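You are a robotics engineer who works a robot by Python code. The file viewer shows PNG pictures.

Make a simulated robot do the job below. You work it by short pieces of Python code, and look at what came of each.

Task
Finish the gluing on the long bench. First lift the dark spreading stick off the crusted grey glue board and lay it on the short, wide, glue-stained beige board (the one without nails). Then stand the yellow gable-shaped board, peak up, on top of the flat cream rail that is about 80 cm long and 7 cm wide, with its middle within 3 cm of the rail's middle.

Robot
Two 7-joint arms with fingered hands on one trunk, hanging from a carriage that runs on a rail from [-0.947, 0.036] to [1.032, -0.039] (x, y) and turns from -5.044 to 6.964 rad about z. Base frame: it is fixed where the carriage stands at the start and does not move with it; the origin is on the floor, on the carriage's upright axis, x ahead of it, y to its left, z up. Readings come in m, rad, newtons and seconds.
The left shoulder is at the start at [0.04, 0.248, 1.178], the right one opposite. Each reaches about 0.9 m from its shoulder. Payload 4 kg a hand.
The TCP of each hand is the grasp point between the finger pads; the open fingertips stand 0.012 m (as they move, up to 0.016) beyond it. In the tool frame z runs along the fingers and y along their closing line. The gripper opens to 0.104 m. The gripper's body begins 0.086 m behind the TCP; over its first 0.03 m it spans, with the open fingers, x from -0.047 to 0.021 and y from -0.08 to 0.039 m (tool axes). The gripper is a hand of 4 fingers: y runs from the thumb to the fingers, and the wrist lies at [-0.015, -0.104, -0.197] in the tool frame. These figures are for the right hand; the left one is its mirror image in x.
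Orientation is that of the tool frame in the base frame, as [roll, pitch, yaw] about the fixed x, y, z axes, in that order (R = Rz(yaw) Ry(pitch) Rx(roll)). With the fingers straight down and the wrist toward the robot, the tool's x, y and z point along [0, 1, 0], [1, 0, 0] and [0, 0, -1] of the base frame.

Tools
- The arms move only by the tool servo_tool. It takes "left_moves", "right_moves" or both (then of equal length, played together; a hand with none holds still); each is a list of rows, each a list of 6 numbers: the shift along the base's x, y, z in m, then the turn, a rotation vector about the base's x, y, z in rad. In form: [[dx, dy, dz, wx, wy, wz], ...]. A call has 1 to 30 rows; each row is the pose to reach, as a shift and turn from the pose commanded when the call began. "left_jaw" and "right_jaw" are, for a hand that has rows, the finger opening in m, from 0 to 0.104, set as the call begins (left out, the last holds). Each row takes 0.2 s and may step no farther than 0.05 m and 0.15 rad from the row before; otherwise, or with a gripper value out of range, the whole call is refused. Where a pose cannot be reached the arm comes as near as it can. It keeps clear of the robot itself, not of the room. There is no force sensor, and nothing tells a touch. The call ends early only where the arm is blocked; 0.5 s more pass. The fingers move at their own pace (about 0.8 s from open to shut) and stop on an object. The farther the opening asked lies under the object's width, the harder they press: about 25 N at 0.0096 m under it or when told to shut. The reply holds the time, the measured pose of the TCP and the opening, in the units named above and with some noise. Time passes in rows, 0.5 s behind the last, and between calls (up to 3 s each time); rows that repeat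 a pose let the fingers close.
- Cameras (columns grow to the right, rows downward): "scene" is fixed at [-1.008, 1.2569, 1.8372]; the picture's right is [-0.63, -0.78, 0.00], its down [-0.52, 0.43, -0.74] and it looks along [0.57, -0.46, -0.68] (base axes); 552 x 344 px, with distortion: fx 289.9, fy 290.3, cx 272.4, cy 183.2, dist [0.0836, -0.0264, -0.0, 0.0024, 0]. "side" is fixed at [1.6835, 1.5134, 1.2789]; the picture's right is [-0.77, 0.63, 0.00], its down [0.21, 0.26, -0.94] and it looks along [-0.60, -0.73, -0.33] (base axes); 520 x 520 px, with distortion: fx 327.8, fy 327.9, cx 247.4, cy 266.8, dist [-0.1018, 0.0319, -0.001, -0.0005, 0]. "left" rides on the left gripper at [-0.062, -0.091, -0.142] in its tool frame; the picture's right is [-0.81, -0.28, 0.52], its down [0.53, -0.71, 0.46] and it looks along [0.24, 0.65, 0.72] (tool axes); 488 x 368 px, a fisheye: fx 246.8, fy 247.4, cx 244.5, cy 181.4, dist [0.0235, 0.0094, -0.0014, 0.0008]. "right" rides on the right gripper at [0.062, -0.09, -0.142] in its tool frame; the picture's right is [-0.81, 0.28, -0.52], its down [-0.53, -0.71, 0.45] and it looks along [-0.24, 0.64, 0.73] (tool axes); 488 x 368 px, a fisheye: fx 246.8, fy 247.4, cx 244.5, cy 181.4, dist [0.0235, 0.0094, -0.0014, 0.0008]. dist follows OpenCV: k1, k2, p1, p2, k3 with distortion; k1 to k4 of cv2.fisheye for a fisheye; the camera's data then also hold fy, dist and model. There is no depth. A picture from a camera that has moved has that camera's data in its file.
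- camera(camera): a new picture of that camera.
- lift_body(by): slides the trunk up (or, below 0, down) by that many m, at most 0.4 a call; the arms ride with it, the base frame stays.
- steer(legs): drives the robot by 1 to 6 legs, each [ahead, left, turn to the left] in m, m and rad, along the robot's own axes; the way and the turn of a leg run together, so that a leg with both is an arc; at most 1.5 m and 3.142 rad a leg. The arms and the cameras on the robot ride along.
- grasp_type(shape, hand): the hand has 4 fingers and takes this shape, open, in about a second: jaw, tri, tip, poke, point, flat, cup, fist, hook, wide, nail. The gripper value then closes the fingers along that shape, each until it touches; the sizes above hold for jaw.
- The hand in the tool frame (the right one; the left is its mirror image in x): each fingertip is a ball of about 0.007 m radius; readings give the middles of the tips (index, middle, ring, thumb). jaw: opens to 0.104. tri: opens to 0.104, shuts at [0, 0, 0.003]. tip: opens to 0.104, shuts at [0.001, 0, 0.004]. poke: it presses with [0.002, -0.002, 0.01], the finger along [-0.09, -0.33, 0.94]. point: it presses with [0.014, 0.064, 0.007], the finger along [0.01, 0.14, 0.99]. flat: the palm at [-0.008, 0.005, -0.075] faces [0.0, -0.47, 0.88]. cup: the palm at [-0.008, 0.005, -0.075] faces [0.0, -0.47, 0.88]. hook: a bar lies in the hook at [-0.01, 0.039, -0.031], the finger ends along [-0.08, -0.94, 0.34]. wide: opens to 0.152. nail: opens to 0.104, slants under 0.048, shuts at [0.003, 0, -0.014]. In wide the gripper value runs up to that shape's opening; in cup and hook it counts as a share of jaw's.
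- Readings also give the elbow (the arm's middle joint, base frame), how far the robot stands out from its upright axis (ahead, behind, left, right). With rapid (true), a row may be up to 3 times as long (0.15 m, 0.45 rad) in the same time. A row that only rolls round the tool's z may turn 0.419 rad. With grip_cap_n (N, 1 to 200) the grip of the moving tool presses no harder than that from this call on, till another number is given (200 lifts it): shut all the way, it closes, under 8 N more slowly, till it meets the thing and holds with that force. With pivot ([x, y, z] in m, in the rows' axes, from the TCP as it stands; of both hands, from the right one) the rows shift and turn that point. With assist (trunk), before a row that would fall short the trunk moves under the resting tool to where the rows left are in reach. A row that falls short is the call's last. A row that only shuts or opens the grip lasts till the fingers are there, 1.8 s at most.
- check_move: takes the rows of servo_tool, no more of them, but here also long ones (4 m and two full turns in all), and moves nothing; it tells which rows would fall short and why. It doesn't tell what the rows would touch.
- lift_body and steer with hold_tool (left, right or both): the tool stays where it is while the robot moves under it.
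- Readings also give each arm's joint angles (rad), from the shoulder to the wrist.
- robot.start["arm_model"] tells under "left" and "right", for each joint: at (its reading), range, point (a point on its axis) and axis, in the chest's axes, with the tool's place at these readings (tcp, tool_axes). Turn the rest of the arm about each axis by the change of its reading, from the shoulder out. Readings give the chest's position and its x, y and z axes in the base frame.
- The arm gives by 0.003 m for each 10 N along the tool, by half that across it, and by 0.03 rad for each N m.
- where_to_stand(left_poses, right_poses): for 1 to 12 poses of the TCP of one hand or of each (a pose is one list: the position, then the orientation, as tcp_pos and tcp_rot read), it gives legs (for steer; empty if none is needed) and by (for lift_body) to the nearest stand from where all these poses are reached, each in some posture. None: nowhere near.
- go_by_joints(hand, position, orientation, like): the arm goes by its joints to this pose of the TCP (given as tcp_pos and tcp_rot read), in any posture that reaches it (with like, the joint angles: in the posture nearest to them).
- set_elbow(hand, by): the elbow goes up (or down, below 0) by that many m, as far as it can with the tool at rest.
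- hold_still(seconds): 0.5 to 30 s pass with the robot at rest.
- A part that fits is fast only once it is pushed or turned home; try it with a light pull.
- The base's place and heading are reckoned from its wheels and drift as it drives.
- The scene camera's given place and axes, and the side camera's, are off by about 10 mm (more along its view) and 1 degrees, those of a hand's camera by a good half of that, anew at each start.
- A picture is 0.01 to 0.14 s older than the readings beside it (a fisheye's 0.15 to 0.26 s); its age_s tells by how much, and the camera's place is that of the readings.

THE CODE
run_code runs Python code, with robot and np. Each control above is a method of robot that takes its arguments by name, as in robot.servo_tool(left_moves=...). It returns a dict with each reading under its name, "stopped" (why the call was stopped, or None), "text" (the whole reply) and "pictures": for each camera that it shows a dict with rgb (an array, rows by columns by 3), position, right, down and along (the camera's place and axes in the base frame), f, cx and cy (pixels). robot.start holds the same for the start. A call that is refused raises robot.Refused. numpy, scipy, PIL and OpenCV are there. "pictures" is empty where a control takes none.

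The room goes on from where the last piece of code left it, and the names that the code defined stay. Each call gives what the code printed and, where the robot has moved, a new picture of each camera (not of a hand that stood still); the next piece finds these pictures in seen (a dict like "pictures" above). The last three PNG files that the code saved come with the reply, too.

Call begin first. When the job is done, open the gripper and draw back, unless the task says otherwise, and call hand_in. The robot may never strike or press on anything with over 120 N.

Request:
begin()

```text
The code runs in /workdir/runs/start0.
t: 0.0
left_tcp_pos: [0.3473, 0.467, 1.0186]
left_tcp_rot: [3.141, 0.0, 1.571]
left_width: 0.1036
left_shape: jaw
left_fingertips: [[-0.0055, 0.0578, 0.0037], [0.0105, 0.0589, 0.0038], [0.0275, 0.0599, 0.0], [0.0003, -0.0596, 0.0028]]
left_joint angles: [-0.396, 0.815, 0.951, 2.375, 1.173, -1.681, 0.138]
left_elbow: [-0.0194, 0.4989, 0.9844]
right_tcp_pos: [0.5286, 0.0314, 1.1157]
right_tcp_rot: [-3.14, 0.0, 1.571]
right_width: 0.1036
right_shape: jaw
right_fingertips: [[0.0065, 0.0572, 0.0031], [-0.0113, 0.0588, 0.0042], [-0.0276, 0.0591, 0.0002], [0.0, -0.058, 0.0019]]
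right_joint angles: [1.868, 0.328, -1.527, 1.726, -1.906, 1.552, -1.747]
right_elbow: [0.3429, -0.3251, 1.2695]
trunk travel left (down, up): [-0.3, 0.463]
robot x, y, heading: [-0.0026, -0.0009, 0.001]
stands out: [0.605, 0.103, 0.578, 0.383]
chest position: [0.0005, -0.0004, 1.1778]
chest axes: [[1.0, 0.0, 0.0], [0.0, 1.0, 0.0], [0.0, 0.0, 1.0]]
at 0 s; pictures: scene, right, left, side
```

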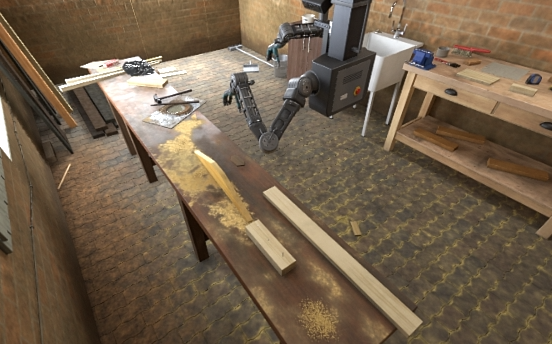

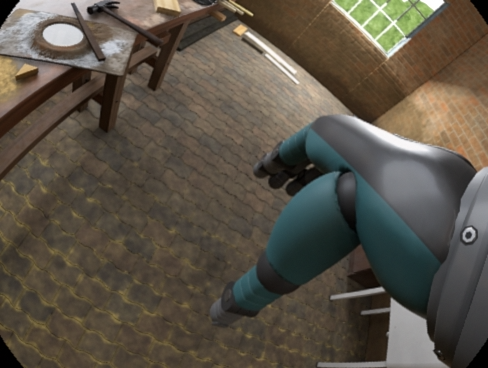

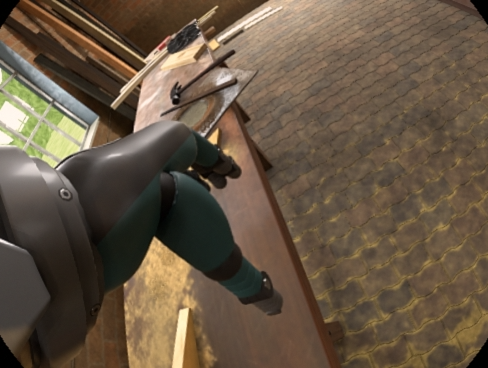

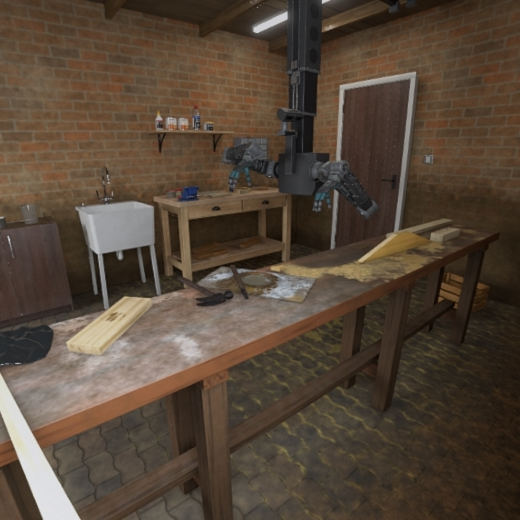

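```python
from PIL import Image
import cv2, json
S=robot.start
print(S.keys())
for k,p in S['pictures'].items():
    print(k,{a:(b if a!='rgb' else b.shape) for a,b in p.items()})
print(S['arm_model'])
def save(p,name,crop=None,s=3):
    im=p['rgb'] if isinstance(p,dict) else p
    if crop: im=im[crop[1]:crop[3],crop[0]:crop[2]]
    im=cv2.resize(np.ascontiguousarray(im),None,fx=s,fy=s,interpolation=cv2.INTER_CUBIC)
    Image.fromarray(im).save(name)
save(S['pictures']['scene'],'a.png',s=3)
save(S['pictures']['side'],'b.png',crop=(0,180,520,420),s=3)
```

```text
dict_keys(['stopped', 'text', 't', 'left_tcp_pos', 'left_tcp_rot', 'left_width', 'left_shape', 'left_fingertips', 'left_joint angles', 'left_elbow', 'right_tcp_pos', 'right_tcp_rot', 'right_width', 'right_shape', 'right_fingertips', 'right_joint angles', 'right_elbow', 'trunk travel left (down, up)', 'robot x, y, heading', 'stands out', 'chest position', 'chest axes', 'pictures', 'arm_model'])
scene {'position': array([-1.008 ,  1.2569,  1.8372]), 'right': array([-0.6305, -0.7762,  0.    ]), 'down': array([-0.5244,  0.426 , -0.7372]), 'along': array([ 0.5722, -0.4648, -0.6757]), 'f': 289.9, 'cx': 272.4, 'cy': 183.2, 'fy': 290.3, 'dist': array([ 0.0836, -0.0264, -0.    ,  0.0024,  0.    ]), 'model': 'radial', 'age_s': 0.08, 'rgb': (344, 552, 3)}
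right {'position': array([0.4377, 0.0943, 1.2571]), 'right': array([ 0.2764, -0.8112,  0.5152]), 'down': array([-0.7139, -0.5322, -0.455 ]), 'along': array([ 0.6433, -0.242 , -0.7263]), 'f': 246.8, 'cx': 244.5, 'cy': 181.4, 'fy': 247.4, 'dist': array([ 0.0235,  0.0094, -0.0014,  0.0008]), 'model': 'fisheye', 'age_s': 0.199, 'rgb': (368, 488, 3)}
left {'position': array([0.2557, 0.4039, 1.1603]), 'right': array([-0.2771, -0.8099, -0.5169]), 'down': array([-0.7122,  0.5343, -0.4553]), 'along': array([ 0.645 ,  0.2421, -0.7249]), 'f': 246.8, 'cx': 244.5, 'cy': 181.4, 'fy': 247.4, 'dist': array([ 0.0235,  0.0094, -0.0014,  0.0008]), 'model': 'fisheye', 'age_s': 0.237, 'rgb': (368, 488, 3)}
side {'position': array([1.6835, 1.5134, 1.2789]), 'right': array([-0.7729,  0.6345,  0.    ]), 'down': array([ 0.2125,  0.2588, -0.9423]), 'along': array([-0.5979, -0.7283, -0.3349]), 'f': 327.8, 'cx': 247.4, 'cy': 266.8, 'fy': 327.9, 'dist': array([-0.1018,  0.0319, -0.001 , -0.0005,  0.    ]), 'model': 'radial', 'age_s': 0.071, 'rgb': (520, 520, 3)}
{'left': {'at': [-0.39584, 0.81559, 0.9519, 2.37469, 1.17338, -1.68023, 0.13736], 'range': [[-1.15192, 2.96706], [-0.40143, 2.56563], [-2.56563, 2.56563], [0.03491, 2.51327], [-2.86234, 2.86234], [-2.00713, 2.00713], [-3.00197, 3.00197]], 'point': [[0.04, 0.1765, 0.0], [0.04, 0.2483, 0.0], [0.0143, 0.3191, -0.0615], [-0.0223, 0.5017, -0.1953], [0.07, 0.5142, -0.1251], [0.2422, 0.4815, 0.0374], [0.2753, 0.4815, -0.0065]], 'axis': [[0.0, -1.0, 0.0], [0.9226, 0.0, -0.3857], [0.2644, -0.7281, 0.6325], [0.5887, -0.3976, -0.7038], [-0.7204, 0.1369, -0.6799], [-0.1102, -0.9905, -0.0826], [-0.6019, 0.0004, 0.7986]], 'slides': [False, False, False, False, False, False, False], 'tcp': [0.3467, 0.4664, -0.1598], 'tool_axes': [[0.0009, 1.0, 0.0001], [1.0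, -0.0009, 0.0001], [0.0001, 0.0001, -1.0]]}, 'right': {'at': [1.86837, 0.32812, -1.52786, 1.727, -1.90625, 1.55195, -1.74707], 'range': [[-1.15192, 2.96706], [-0.40143, 2.56563], [-2.56563, 2.56563], [0.03491, 2.51327], [-2.86234, 2.86234], [-2.00713, 2.00713], [-3.00197, 3.00197]], 'point': [[0.04, -0.1765, 0.0], [0.04, -0.2483, 0.0], [0.1281, -0.2796, 0.027], [0.3427, -0.3238, 0.0942], [0.3886, -0.2183, 0.1135], [0.4247, 0.017, 0.1352], [0.4578, 0.017, 0.0912]], 'axis': [[0.0, -1.0, 0.0], [0.2931, 0.0, -0.9561], [0.9051, -0.3223, 0.2775], [-0.3061, -0.0406, 0.9511], [0.1509, 0.9844, 0.0906], [-0.7868, 0.1751, -0.5918], [0.6012, 0.0005, -0.7991]], 'slides': [False, False, False, False, False, False, False], 'tcp': [0.529, 0.0321, -0.0622], 'tool_axes': [[-0.0006, 1.0, 0.0002], [1.0, 0.0006, -0.0008], [-0.0008, 0.0002, -1.0]]}}
at 0 s; pictures: a.png, b.png
```

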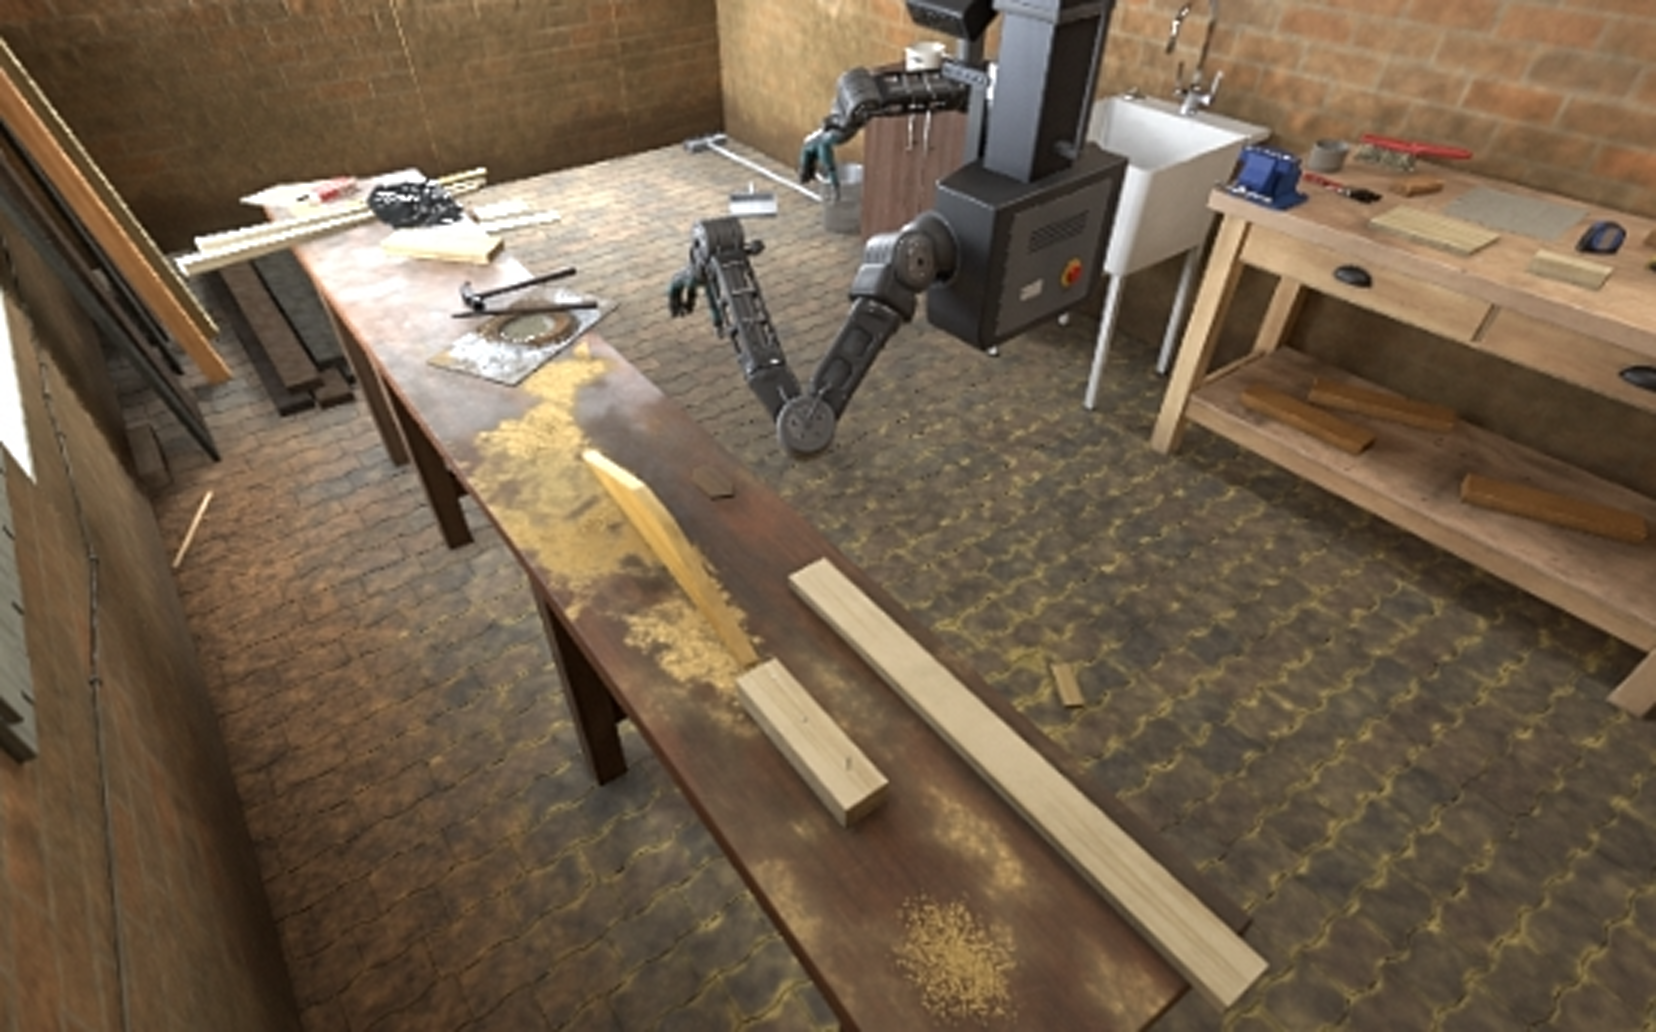

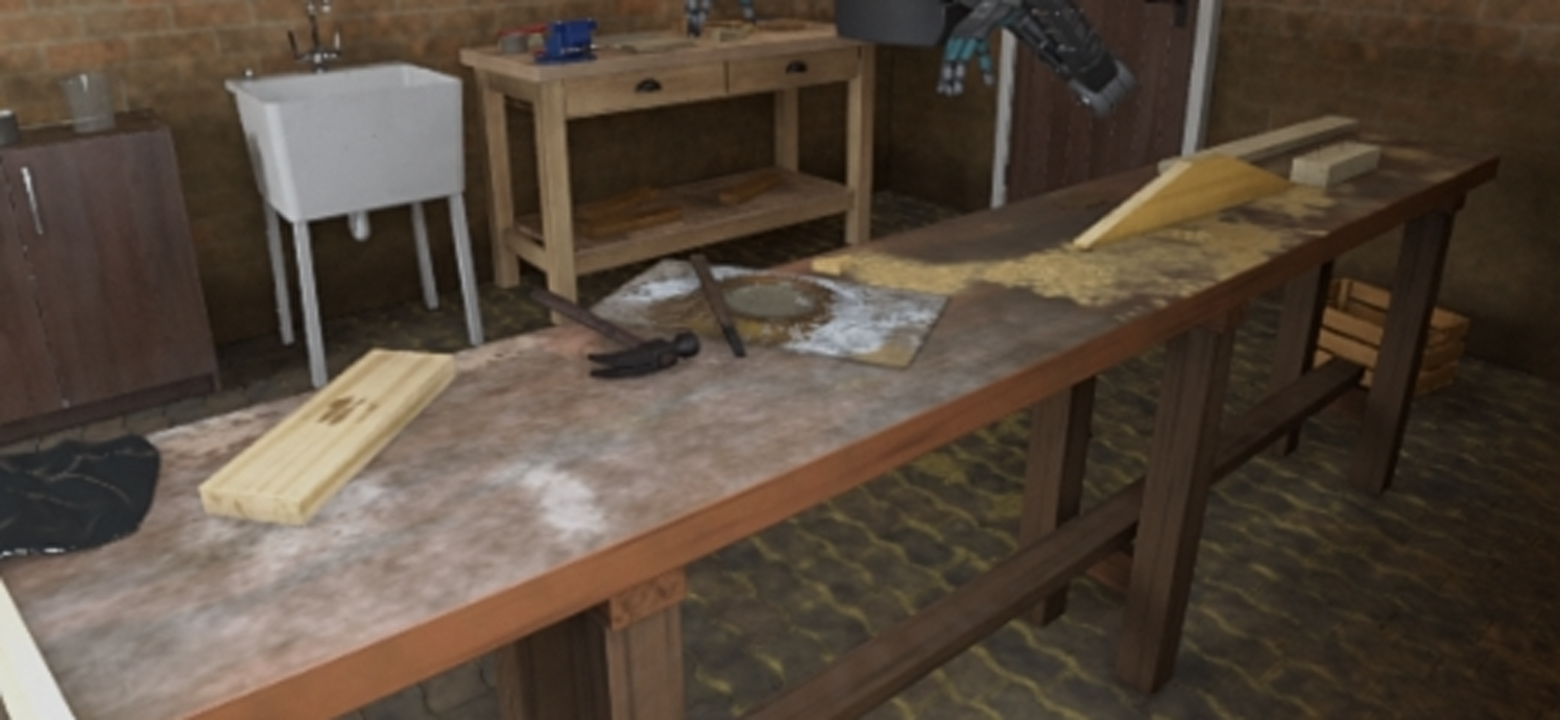

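```python
from scipy.spatial.transform import Rotation as Rot
np.set_printoptions(precision=4,suppress=True,linewidth=160)
def Kof(p): return np.array([[p['f'],0,p['cx']],[0,p.get('fy',p['f']),p['cy']],[0,0,1.]])
def Rof(p): return np.array([p['right'],p['down'],p['along']]).T
def ray(p,uv):
    pts=np.array(uv,float).reshape(-1,1,2)
    if p['model']=='fisheye': n=cv2.fisheye.undistortPoints(pts,Kof(p),np.array(p['dist'],float))
    else: n=cv2.undistortPointsIter(pts,Kof(p),np.array(p['dist'],float),None,None,(3,100,1e-9))
    n=n.reshape(-1,2); d=np.c_[n,np.ones(len(n))]@Rof(p).T
    d/=np.linalg.norm(d,axis=1)[:,None]
    return d[0] if len(d)==1 else d
def proj(p,X):
    X=np.array(X,float).reshape(-1,3); c=(X-p['position'])@Rof(p)
    if p['model']=='fisheye':
        r=np.hypot(c[:,0],c[:,1]); th=np.arctan2(r,c[:,2]); k=p['dist']
        td=th*(1+k[0]*th**2+k[1]*th**4+k[2]*th**6+k[3]*th**8)
        uv=np.c_[p['f']*td*c[:,0]/np.maximum(r,1e-9)+p['cx'],p['fy']*td*c[:,1]/np.maximum(r,1e-9)+p['cy']]
    else:
        uv=cv2.projectPoints(c.reshape(-1,1,3),np.zeros(3),np.zeros(3),Kof(p),np.array(p['dist'],float))[0].reshape(-1,2)
    return uv[0] if len(uv)==1 else uv
def onz(p,uv,z):
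    d=ray(p,uv); 
    if d.ndim==1: return p['position']+d*(z-p['position'][2])/d[2]
    return p['position']+d*((z-p['position'][2])/d[:,2])[:,None]
def tri(obs):
    A=np.zeros((3,3));b=np.zeros(3)
    for p,uv in obs:
        d=ray(p,uv);M=np.eye(3)-np.outer(d,d);A+=M;b+=M@p['position']
    X=np.linalg.solve(A,b)
    return X,[np.round(proj(p,X)-np.array(uv),1) for p,uv in obs]
sc=S['pictures']['scene'];sd=S['pictures']['side']
def a(u,v): return ((u+.5)/3-.5,(v+.5)/3-.5)
def b(u,v): return ((u+.5)/3-.5,(v+.5)/3-.5+180)
for n,u1,u2 in [('glue corner1',a(428,361),b(908,367)),('glue corner2',a(515,386),b(948,297)),('stick tip',a(453,316),b(741,354)),('stick end',a(597,304),b(697,258)),('gable end',a(588,455),b(1078,245)),('gable peak',a(640,487),b(1210,155)),('rail far',a(1268,967),b(1335,117)),('hammer end',a(575,272),b(533,295)),('block',a(738,680),b(1328,165))]:
    print(n,tri([(sc,u1),(sd,u2)]))
```

```text
glue corner1 (array([0.9009, 0.8433, 0.8012]), [array([-0.8,  1.7]), array([-2.4, -2.9])])
glue corner2 (array([0.6936, 0.7334, 0.7986]), [array([-0.6,  1.4]), array([-1.5, -1.9])])
stick tip (array([1.0436, 0.721 , 0.8144]), [array([-0.4,  1.4]), array([-1.7, -2.5])])
stick end (array([0.884 , 0.4248, 0.8156]), [array([-0.3,  1.6]), array([-1.3, -2.3])])
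gable end (array([0.3707, 0.7299, 0.8002]), [array([-0.5,  1.1]), array([-1. , -1.1])])
gable peak (array([0.0719, 0.7752, 0.9156]), [array([-1.5,  2.9]), array([-2.3, -2.3])])
rail far (array([-0.994 ,  0.6133,  0.8225]), [array([-1.2,  2.5]), array([-1. , -0.7])])
hammer end (array([1.1176, 0.3643, 0.796 ]), [array([-0.2,  1.3]), array([-1.1, -2.1])])
block (array([-0.313 ,  0.8462,  0.8452]), [array([-0.8,  1.2]), array([-0.9, -0.6])])
at 0 s; pictures: none, as the robot has not moved
```

```python
def ortho(p,z,x0,x1,y0,y1,ppm=500,grid=0.1,name=None):
    W=int((x1-x0)*ppm);H=int((y1-y0)*ppm)
    xs=x0+(np.arange(W)+.5)/ppm; ys=y1-(np.arange(H)+.5)/ppm
    X,Y=np.meshgrid(xs,ys)
    P=np.c_[X.ravel(),Y.ravel(),np.full(X.size,z)]
    uv=proj(p,P).astype(np.float32)
    c=(P-p['position'])@Rof(p)
    if p['model']!='fisheye':
        bad=(c[:,2]<0.05)|(np.hypot(c[:,0],c[:,1])/np.maximum(c[:,2],1e-6)>1.5); uv[bad]=-10
    im=cv2.remap(np.ascontiguousarray(p['rgb']),uv[:,0].reshape(H,W),uv[:,1].reshape(H,W),cv2.INTER_CUBIC)
    if grid:
        for x in np.arange(np.ceil(x0/grid)*grid,x1,grid):
            u=int((x-x0)*ppm); 
            for y in np.arange(np.ceil(y0/grid)*grid,y1,grid):
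                v=int((y1-y)*ppm); cv2.drawMarker(im,(u,v),(0,255,255),cv2.MARKER_CROSS,5,1)
            cv2.putText(im,'%.2f'%x,(u-14,12),0,0.35,(0,255,255),1)
        for y in np.arange(np.ceil(y0/grid)*grid,y1,grid):
            cv2.putText(im,'%.2f'%y,(0,int((y1-y)*ppm)+4),0,0.35,(0,255,255),1)
    if name: Image.fromarray(im).save(name)
    return im
i1=ortho(sc,0.8,-1.1,2.0,0.2,1.2,500);i2=ortho(sd,0.8,-1.1,2.0,0.2,1.2,500)
Image.fromarray(np.vstack([i1,i2])).save('a.png')
```

```text
at 0 s; pictures: a.png
```

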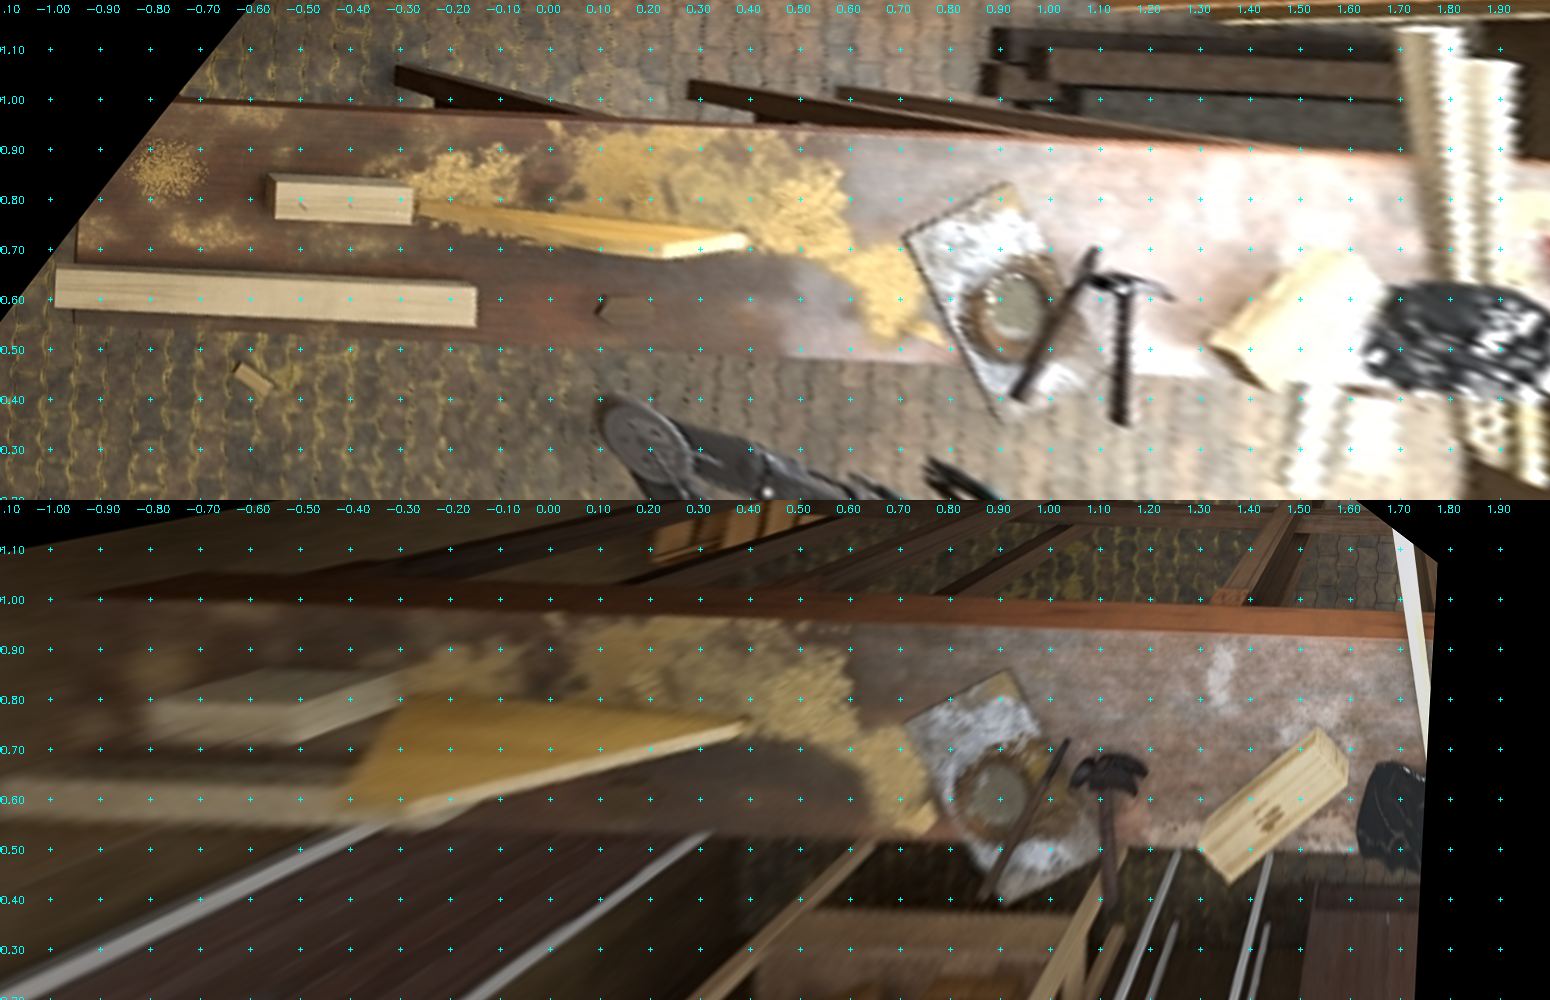

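```python
def show(r,keys=None):
    print('stopped',r.get('stopped'))
    for k in (keys or ['t','left_tcp_pos','left_tcp_rot','left_width','left_elbow','right_tcp_pos','right_tcp_rot','right_width','right_elbow','right_joint angles','robot x, y, heading','chest position']):
        if k in r: print(' ',k,r[k])
r=robot.lift_body(by=0.1); show(r,['chest position'])
r=robot.steer(legs=[[0.88,-0.034,0],[0,0,1.533]]); print(r['text'])
last=r
```

```text
stopped None
  chest position [0.0008, -0.0001, 1.2772]
t: 10.3
left_tcp_pos: [0.4378, 0.3325, 1.1168]
left_tcp_rot: [-3.14, -0.001, 3.096]
left_width: 0.1036
left_shape: jaw
left_fingertips: [[-0.0055, 0.0578, 0.0037], [0.0105, 0.0589, 0.0038], [0.0275, 0.0599, 0.0], [0.0003, -0.0596, 0.0028]]
left_joint angles: [-0.396, 0.817, 0.953, 2.375, 1.175, -1.681, 0.138]
left_elbow: [0.3861, -0.0348, 1.0818]
right_tcp_pos: [0.8814, 0.497, 1.2162]
right_tcp_rot: [-3.141, 0.0, 3.098]
right_width: 0.1036
right_shape: jaw
right_fingertips: [[0.0065, 0.0572, 0.0031], [-0.0113, 0.0588, 0.0042], [-0.0276, 0.0591, 0.0002], [0.0, -0.058, 0.0019]]
right_joint angles: [1.869, 0.328, -1.527, 1.726, -1.906, 1.552, -1.747]
right_elbow: [1.2277, 0.2944, 1.3719]
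trunk travel left (down, up): [-0.399, 0.364]
robot x, y, heading: [0.8868, -0.0341, 1.524]
stands out: [0.605, 0.103, 0.578, 0.383]
chest position: [0.8898, -0.0335, 1.2781]
chest axes: [[0.0437, 0.999, 0.0], [-0.999, 0.0437, -0.0001], [-0.0001, 0.0, 1.0]]
at 10 s; pictures: scene, right, left, side
```

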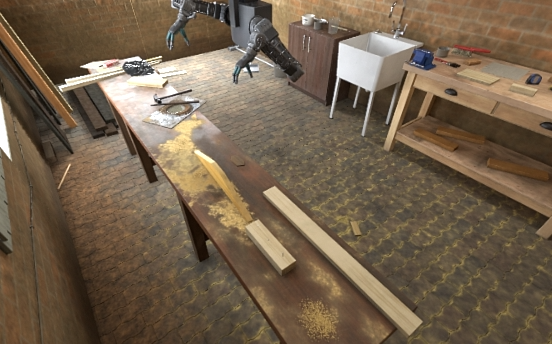

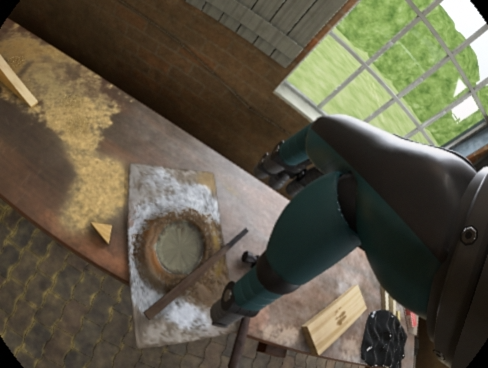

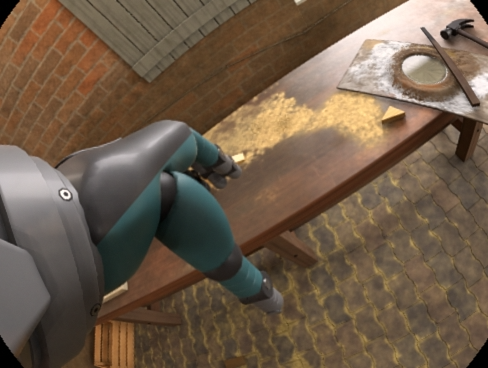

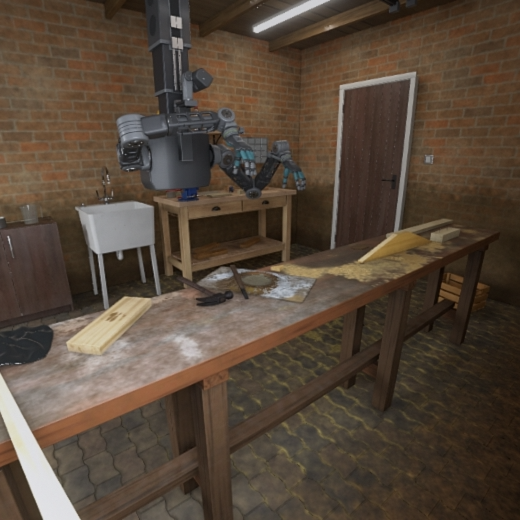

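```python
V={}
V['r0']=seen['right'];V['l0']=seen['left']
def Rm(rpy): return Rot.from_euler('xyz',rpy).as_matrix()
def rpy(R): return Rot.from_matrix(R).as_euler('xyz')
def down(head,tilt=0,roll=0):
    # tool z down, tool y along heading (deg); tilt about tool x (deg; + swings z toward +y), roll about tool y
    h=np.radians(head); y=np.array([np.cos(h),np.sin(h),0]); z=np.array([0,0,-1.]); x=np.cross(y,z)
    R=np.c_[x,y,z]
    return R@Rot.from_euler('x',-tilt,degrees=True).as_matrix()@Rot.from_euler('y',roll,degrees=True).as_matrix()
def pose(h): return np.array(last[h+'_tcp_pos']),Rm(last[h+'_tcp_rot'])
def rows_to(h,P,R=None,step=0.03,astep=0.1):
    p0,R0=pose(h); d=np.array(P)-p0
    w=np.zeros(3) if R is None else Rot.from_matrix(R@R0.T).as_rotvec()
    n=int(max(1,np.ceil(np.linalg.norm(d)/step),np.ceil(np.linalg.norm(w)/astep)))
    return [list(np.r_[d,w]*(i+1)/n) for i in range(n)]
def chk(h,P,R=None):
    rows=rows_to(h,P,R)
    if len(rows)>30: rows=[list(np.array(rows[-1])*(i+1)/30) for i in range(30)]
    return robot.check_move(**{h+'_moves':rows})['text']
def go(h,P,R=None,step=0.03,astep=0.1,jaw=None,**kw):
    global last
    rows=np.array(rows_to(h,P,R,step,astep)); 
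    while len(rows):
        ch=rows[:30]; args={h+'_moves':ch.tolist()}
        if jaw is not None: args[h+'_jaw']=jaw
        last=robot.servo_tool(**args,**kw)
        if last['stopped']: print('STOPPED',last['stopped']); break
        rows=rows[30:]-ch[-1]
    p,Rn=pose(h)
    print(h,'at',p,'err',p-np.array(P),'rot err',None if R is None else Rot.from_matrix(Rn@R.T).as_rotvec(),'w',last[h+'_width'])
    return last
def cam(c):
    r=robot.camera(camera=c); return r['pictures'][c]
save(V['r0'],'a.png',crop=(100,140,420,368),s=4)
print(chk('right',[1.05,0.50,1.05],down(88)))
print(chk('right',[1.0,0.52,0.95],down(150)))
print(chk('right',[0.96,0.57,0.83],down(153)))
print(chk('right',[1.45,0.6,0.85],down(136)))
```

```text
every row is in reach
right fingertips at the last pose, as now bent (base frame): [[1.045, 0.557, 1.047], [1.062, 0.558, 1.046], [1.079, 0.557, 1.05], [1.047, 0.44, 1.048]]
right hand would fall short: row 10, 11 (row 10: joint 7 at its end (1 is at the shoulder); short by 0.011 m and 0.035 rad; another posture of the arm reaches the last pose; with assist the robot looks for a place from which the rows are in reach)
right fingertips at the last pose, as now bent (base frame): [[0.946, 0.543, 0.947], [0.953, 0.558, 0.946], [0.962, 0.573, 0.95], [1.05, 0.49, 0.948]]
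right hand would fall short: row 12, 13, 14 (row 12: joint 7 at its end (1 is at the shoulder); short by 0.017 m and 0.052 rad; another posture of the arm reaches the last pose; with assist the robot looks for a place from which the rows are in reach)
right fingertips at the last pose, as now bent (base frame): [[0.905, 0.59, 0.827], [0.911, 0.606, 0.826], [0.919, 0.621, 0.83], [1.012, 0.543, 0.828]]
right hand would fall short: row 14, 15, 16, 17, 18, 19, 20, 21, 22, 23 (row 14: joint 7 at its end (1 is at the shoulder); short by 0.009 m and 0.035 rad; the last pose is in reach with the trunk moved by -0.15 m; with assist the robot looks for a place from which the rows are in reach)
right fingertips at the last pose, as now bent (base frame): [[1.403, 0.635, 0.847], [1.414, 0.648, 0.846], [1.426, 0.66, 0.85], [1.491, 0.558, 0.848]]
at 10 s; pictures: scene, side, a.png
```

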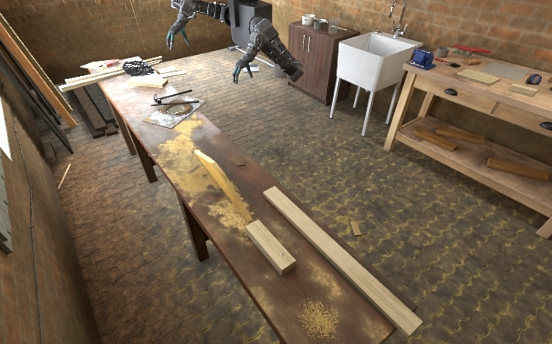

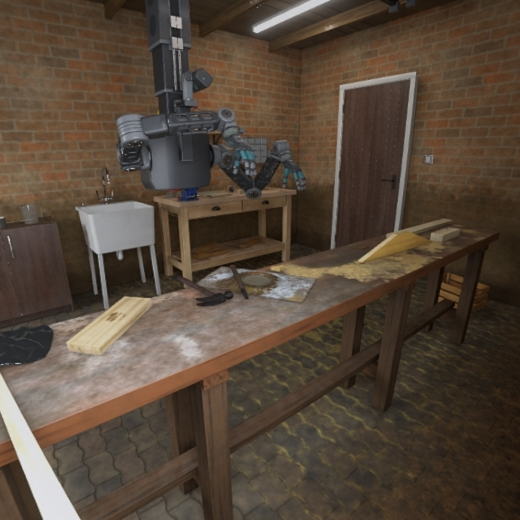

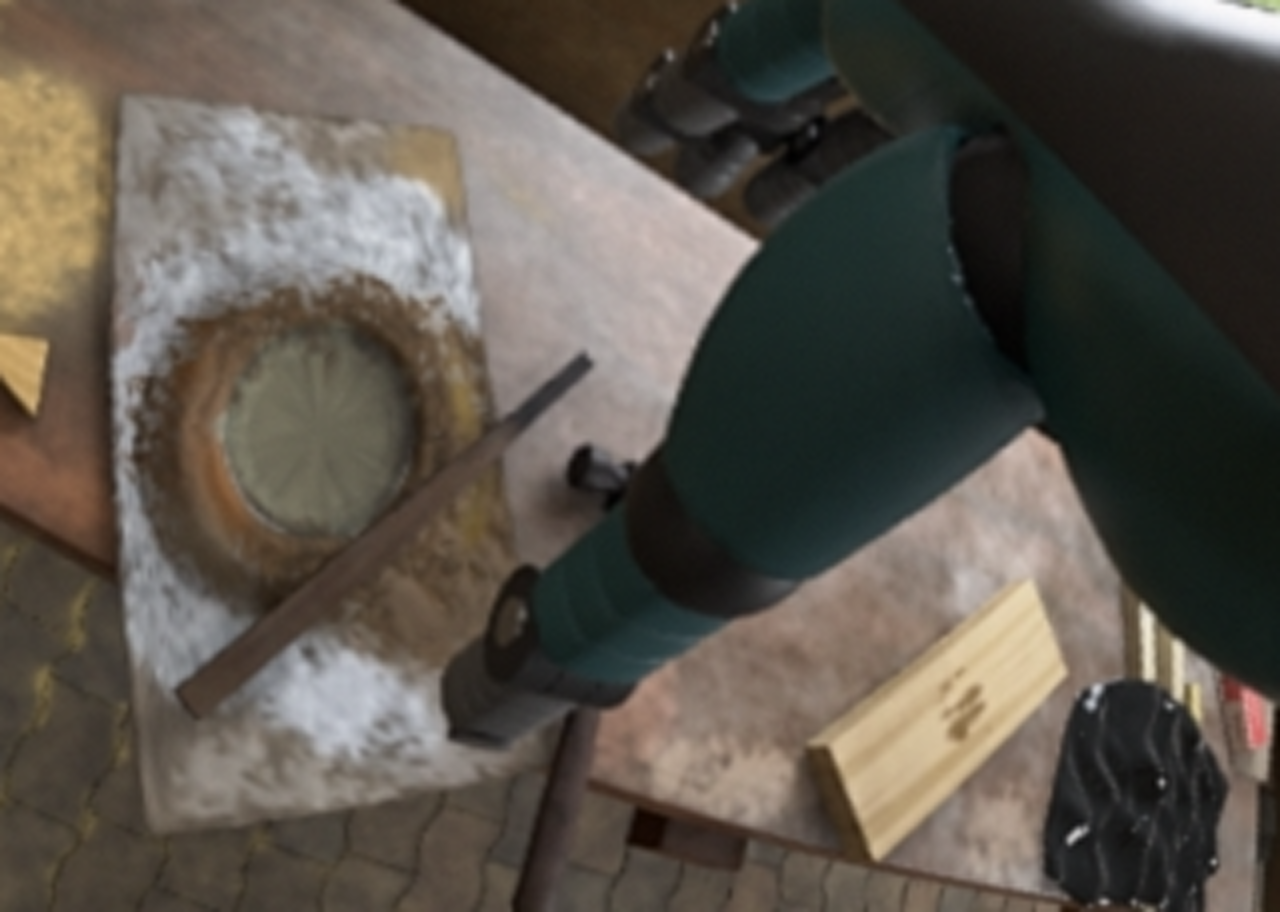

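```python
from scipy.optimize import least_squares
AM=S['arm_model']
def fk(h,q,chest=None,pts=False):
    m=AM[h]; R=np.eye(3); t=np.zeros(3); J=[]
    for i in range(7):
        ax=np.array(m['axis'][i]);ax=ax/np.linalg.norm(ax);pt=np.array(m['point'][i])
        J.append(R@pt+t)
        Ri=Rot.from_rotvec(ax*(q[i]-m['at'][i])).as_matrix()
        t=t+R@(pt-Ri@pt); R=R@Ri
    P=R@np.array(m['tcp'])+t; Rt=R@np.array(m['tool_axes']).T
    if chest is None: chest=(np.array(last['chest position']),np.array(last['chest axes']).T)
    cp,cR=chest
    if pts: return cp+cR@P,cR@Rt,np.array(J)@cR.T+cp
    return cp+cR@P,cR@Rt
def mkchest(x,head,z):
    y=0.036+(x+0.947)*(-0.075/1.979)
    return np.array([x,y,z]),Rot.from_euler('z',head,degrees=True).as_matrix()
def ik(h,P,R,q0,chest=None,w=0.01):
    rg=np.array(AM[h]['range']); q0=np.clip(q0,rg[:,0]+1e-3,rg[:,1]-1e-3)
    def f(q):
        p,r=fk(h,q,chest); return np.r_[(p-P)*5,Rot.from_matrix(r@R.T).as_rotvec(),w*(q-q0)]
    s=least_squares(f,q0,bounds=(rg[:,0],rg[:,1]))
    return s.x,np.linalg.norm(s.fun[:6])
print(fk('right',last['right_joint angles'])[0],last['right_tcp_pos'])
rng=np.random.default_rng(0)
def sols(h,P,R,chest=None,n=25):
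    rg=np.array(AM[h]['range']); out=[]
    for i in range(n):
        q,e=ik(h,np.array(P),R,rng.uniform(rg[:,0],rg[:,1]),chest,w=0.001)
        if e<0.005:
            mg=np.min(np.minimum(q-rg[:,0],rg[:,1]-q)); out.append((mg,q,fk(h,q,chest,True)[2][3]))
    out.sort(key=lambda t:-t[0])
    for o in out[:6]: print('  m %.2f'%o[0],np.round(o[1],2),'elbow',np.round(o[2],2))
    return out
for ch in [mkchest(0.89,87,1.278),mkchest(1.0,87,1.25)]:
  print(ch[0])
  print('grasp');o=sols('right',[0.96,0.57,0.83],down(153),ch)
  print('place');o=sols('right',[1.45,0.6,0.85],down(136),ch)
```

```text
[0.8808 0.4966 1.2166] [0.8814, 0.497, 1.2162]
[ 0.89   -0.0336  1.278 ]
grasp
  m 0.73 [ 0.82  0.32 -1.    1.14  1.2  -0.95 -0.66] elbow [1.23 0.23 1.08]
  m 0.61 [ 0.69  0.21 -0.7   1.14  0.98 -1.09 -0.74] elbow [1.2  0.21 1.04]
  m 0.53 [ 0.63  0.13 -0.54  1.14  0.86 -1.17 -0.81] elbow [1.18 0.2  1.03]
  m 0.52 [ 0.62  0.12 -0.53  1.14  0.84 -1.17 -0.81] elbow [1.17 0.2  1.03]
  m 0.33 [ 0.55 -0.07 -0.21  1.14  0.57 -1.3  -0.97] elbow [1.12 0.19 1.02]
  m 0.32 [ 0.54 -0.09 -0.2   1.14  0.55 -1.31 -0.98] elbow [1.12 0.19 1.02]
place
[ 1.     -0.0378  1.25  ]
grasp
  m 0.55 [ 1.01  0.14 -1.26  1.02  1.25 -0.85 -0.44] elbow [1.28 0.27 1.08]
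  m 0.37 [ 0.89  0.09 -1.02  1.02 -2.08  0.96  2.64] elbow [1.27 0.25 1.06]
  m 0.32 [ 0.72 -0.08 -0.6   1.02 -2.43  1.14  2.47] elbow [1.22 0.22 1.02]
  m 0.32 [ 0.71 -0.08 -0.59  1.02  0.7  -1.14 -0.68] elbow [1.22 0.22 1.02]
  m 0.29 [ 0.69 -0.11 -0.53  1.02  0.66 -1.16 -0.7 ] elbow [1.21 0.22 1.02]
  m 0.16 [ 0.64 -0.24 -0.31  1.02  0.46 -1.23 -0.82] elbow [1.18 0.2  1.02]
place
  m 0.72 [ 1.16  0.79 -1.4   0.75 -1.05  0.94  1.95] elbow [1.47 0.21 1.15]
  m 0.72 [ 1.28  0.79 -1.71  0.75 -0.79  0.87  1.88] elbow [1.47 0.22 1.18]
  m 0.72 [ 1.26  0.8  -1.66  0.75 -0.83  0.88  1.89] elbow [1.47 0.21 1.17]
  m 0.72 [ 1.23  0.8  -1.59  0.75 -0.9   0.9   1.91] elbow [1.47 0.21 1.17]
  m 0.72 [ 1.03  0.76 -1.08  0.75 -1.31  1.02  1.99] elbow [1.47 0.2  1.13]
  m 0.72 [ 1.06  0.77 -1.15  0.75 -1.25  1.    1.98] elbow [1.47 0.2  1.14]
at 10 s; pictures: none, as the robot has not moved
```

```python
last=robot.steer(legs=[[0.0,-0.11,0]]); show(last,['robot x, y, heading','chest position','right_tcp_pos'])
P=np.array([1.08,0.50,1.15]);R=down(125)
q,e=ik('right',P,R,np.array([1.0,0.4,-1.2,1.4,1.2,-1.2,-0.2]));print(q,e)
last=robot.go_by_joints(hand='right',position=P.tolist(),orientation=rpy(R).tolist(),like=q.tolist()); show(last)
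```

```text
stopped None
  robot x, y, heading [0.9952, -0.0356, 1.526]
  chest position [0.9996, -0.0369, 1.2769]
  right_tcp_pos [0.9918, 0.4917, 1.2154]
[ 1.2072  0.59   -0.9513  1.884   1.0928 -1.4618  0.4426] 0.0001288013028098581
stopped None
  t 17.4
  left_tcp_pos [0.5499, 0.33, 1.1179]
  left_tcp_rot [-3.141, 0.0, 3.094]
  left_width 0.1036
  left_elbow [0.4942, -0.0372, 1.0824]
  right_tcp_pos [1.0828, 0.4995, 1.151]
  right_tcp_rot [3.141, 0.0, -2.527]
  right_width 0.1037
  right_elbow [1.4211, 0.2535, 1.1937]
  right_joint angles [1.206, 0.59, -0.946, 1.881, 1.096, -1.464, 0.436]
  robot x, y, heading [0.9957, -0.0357, 1.526]
  chest position [0.9994, -0.0376, 1.2763]
at 17 s; pictures: scene, right, left, side
```

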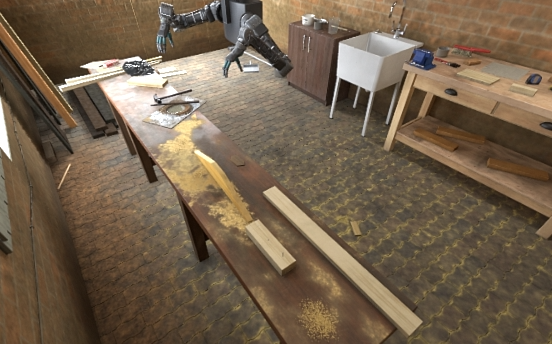

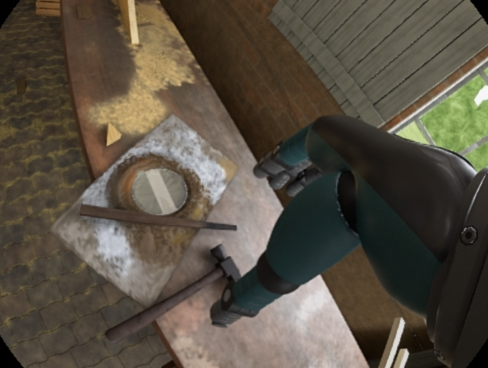

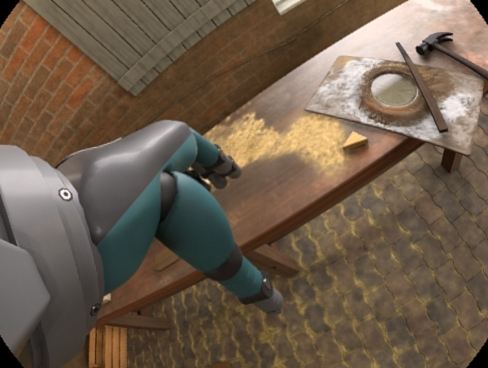

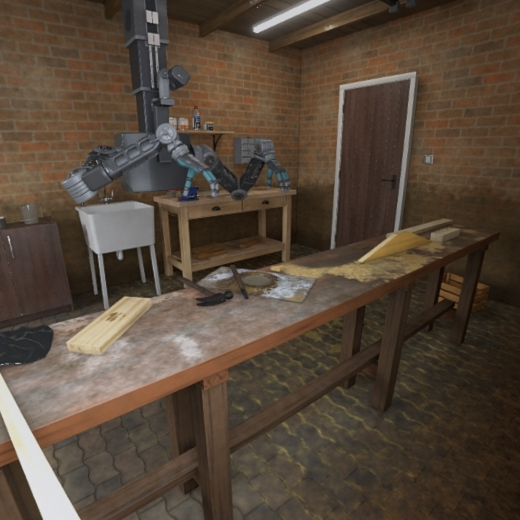

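```python
def snap(name,h='right'):
    global last
    last=robot.hold_still(seconds=0.5)
    p=cam(h); p['tcp']=pose(h); V[name]=p; return p
last=robot.lift_body(by=-0.04)
snap('a0')
plan={'a1':([1.10,0.53,0.96],down(150)),'a2':([1.0,0.56,0.92],down(153)),'a3':([1.0,0.45,0.93],down(105))}
for k,(P,R) in plan.items():
    t=chk('right',P,R); print(k,t.split('\n')[0])
    if not t.startswith('every'): continue
    go('right',P,R); snap(k)
for k,n in zip(plan,'abc'):
    if k in V: save(V[k],n+'.png',s=3)
```

```text
a1 every row is in reach
right at [1.0979 0.53   0.9582] err [-0.0021  0.     -0.0018] rot err [ 0.0012  0.     -0.0086] w 0.1037
a2 every row is in reach
right at [0.9998 0.5582 0.9221] err [-0.0002 -0.0018  0.0021] rot err [ 0.0001 -0.0041 -0.001 ] w 0.1037
a3 every row is in reach
right at [1.0016 0.4522 0.9282] err [ 0.0016  0.0022 -0.0018] rot err [0.0033 0.0092 0.0038] w 0.1037
at 25 s; pictures: scene, right, left, side, a.png, b.png, c.png
```

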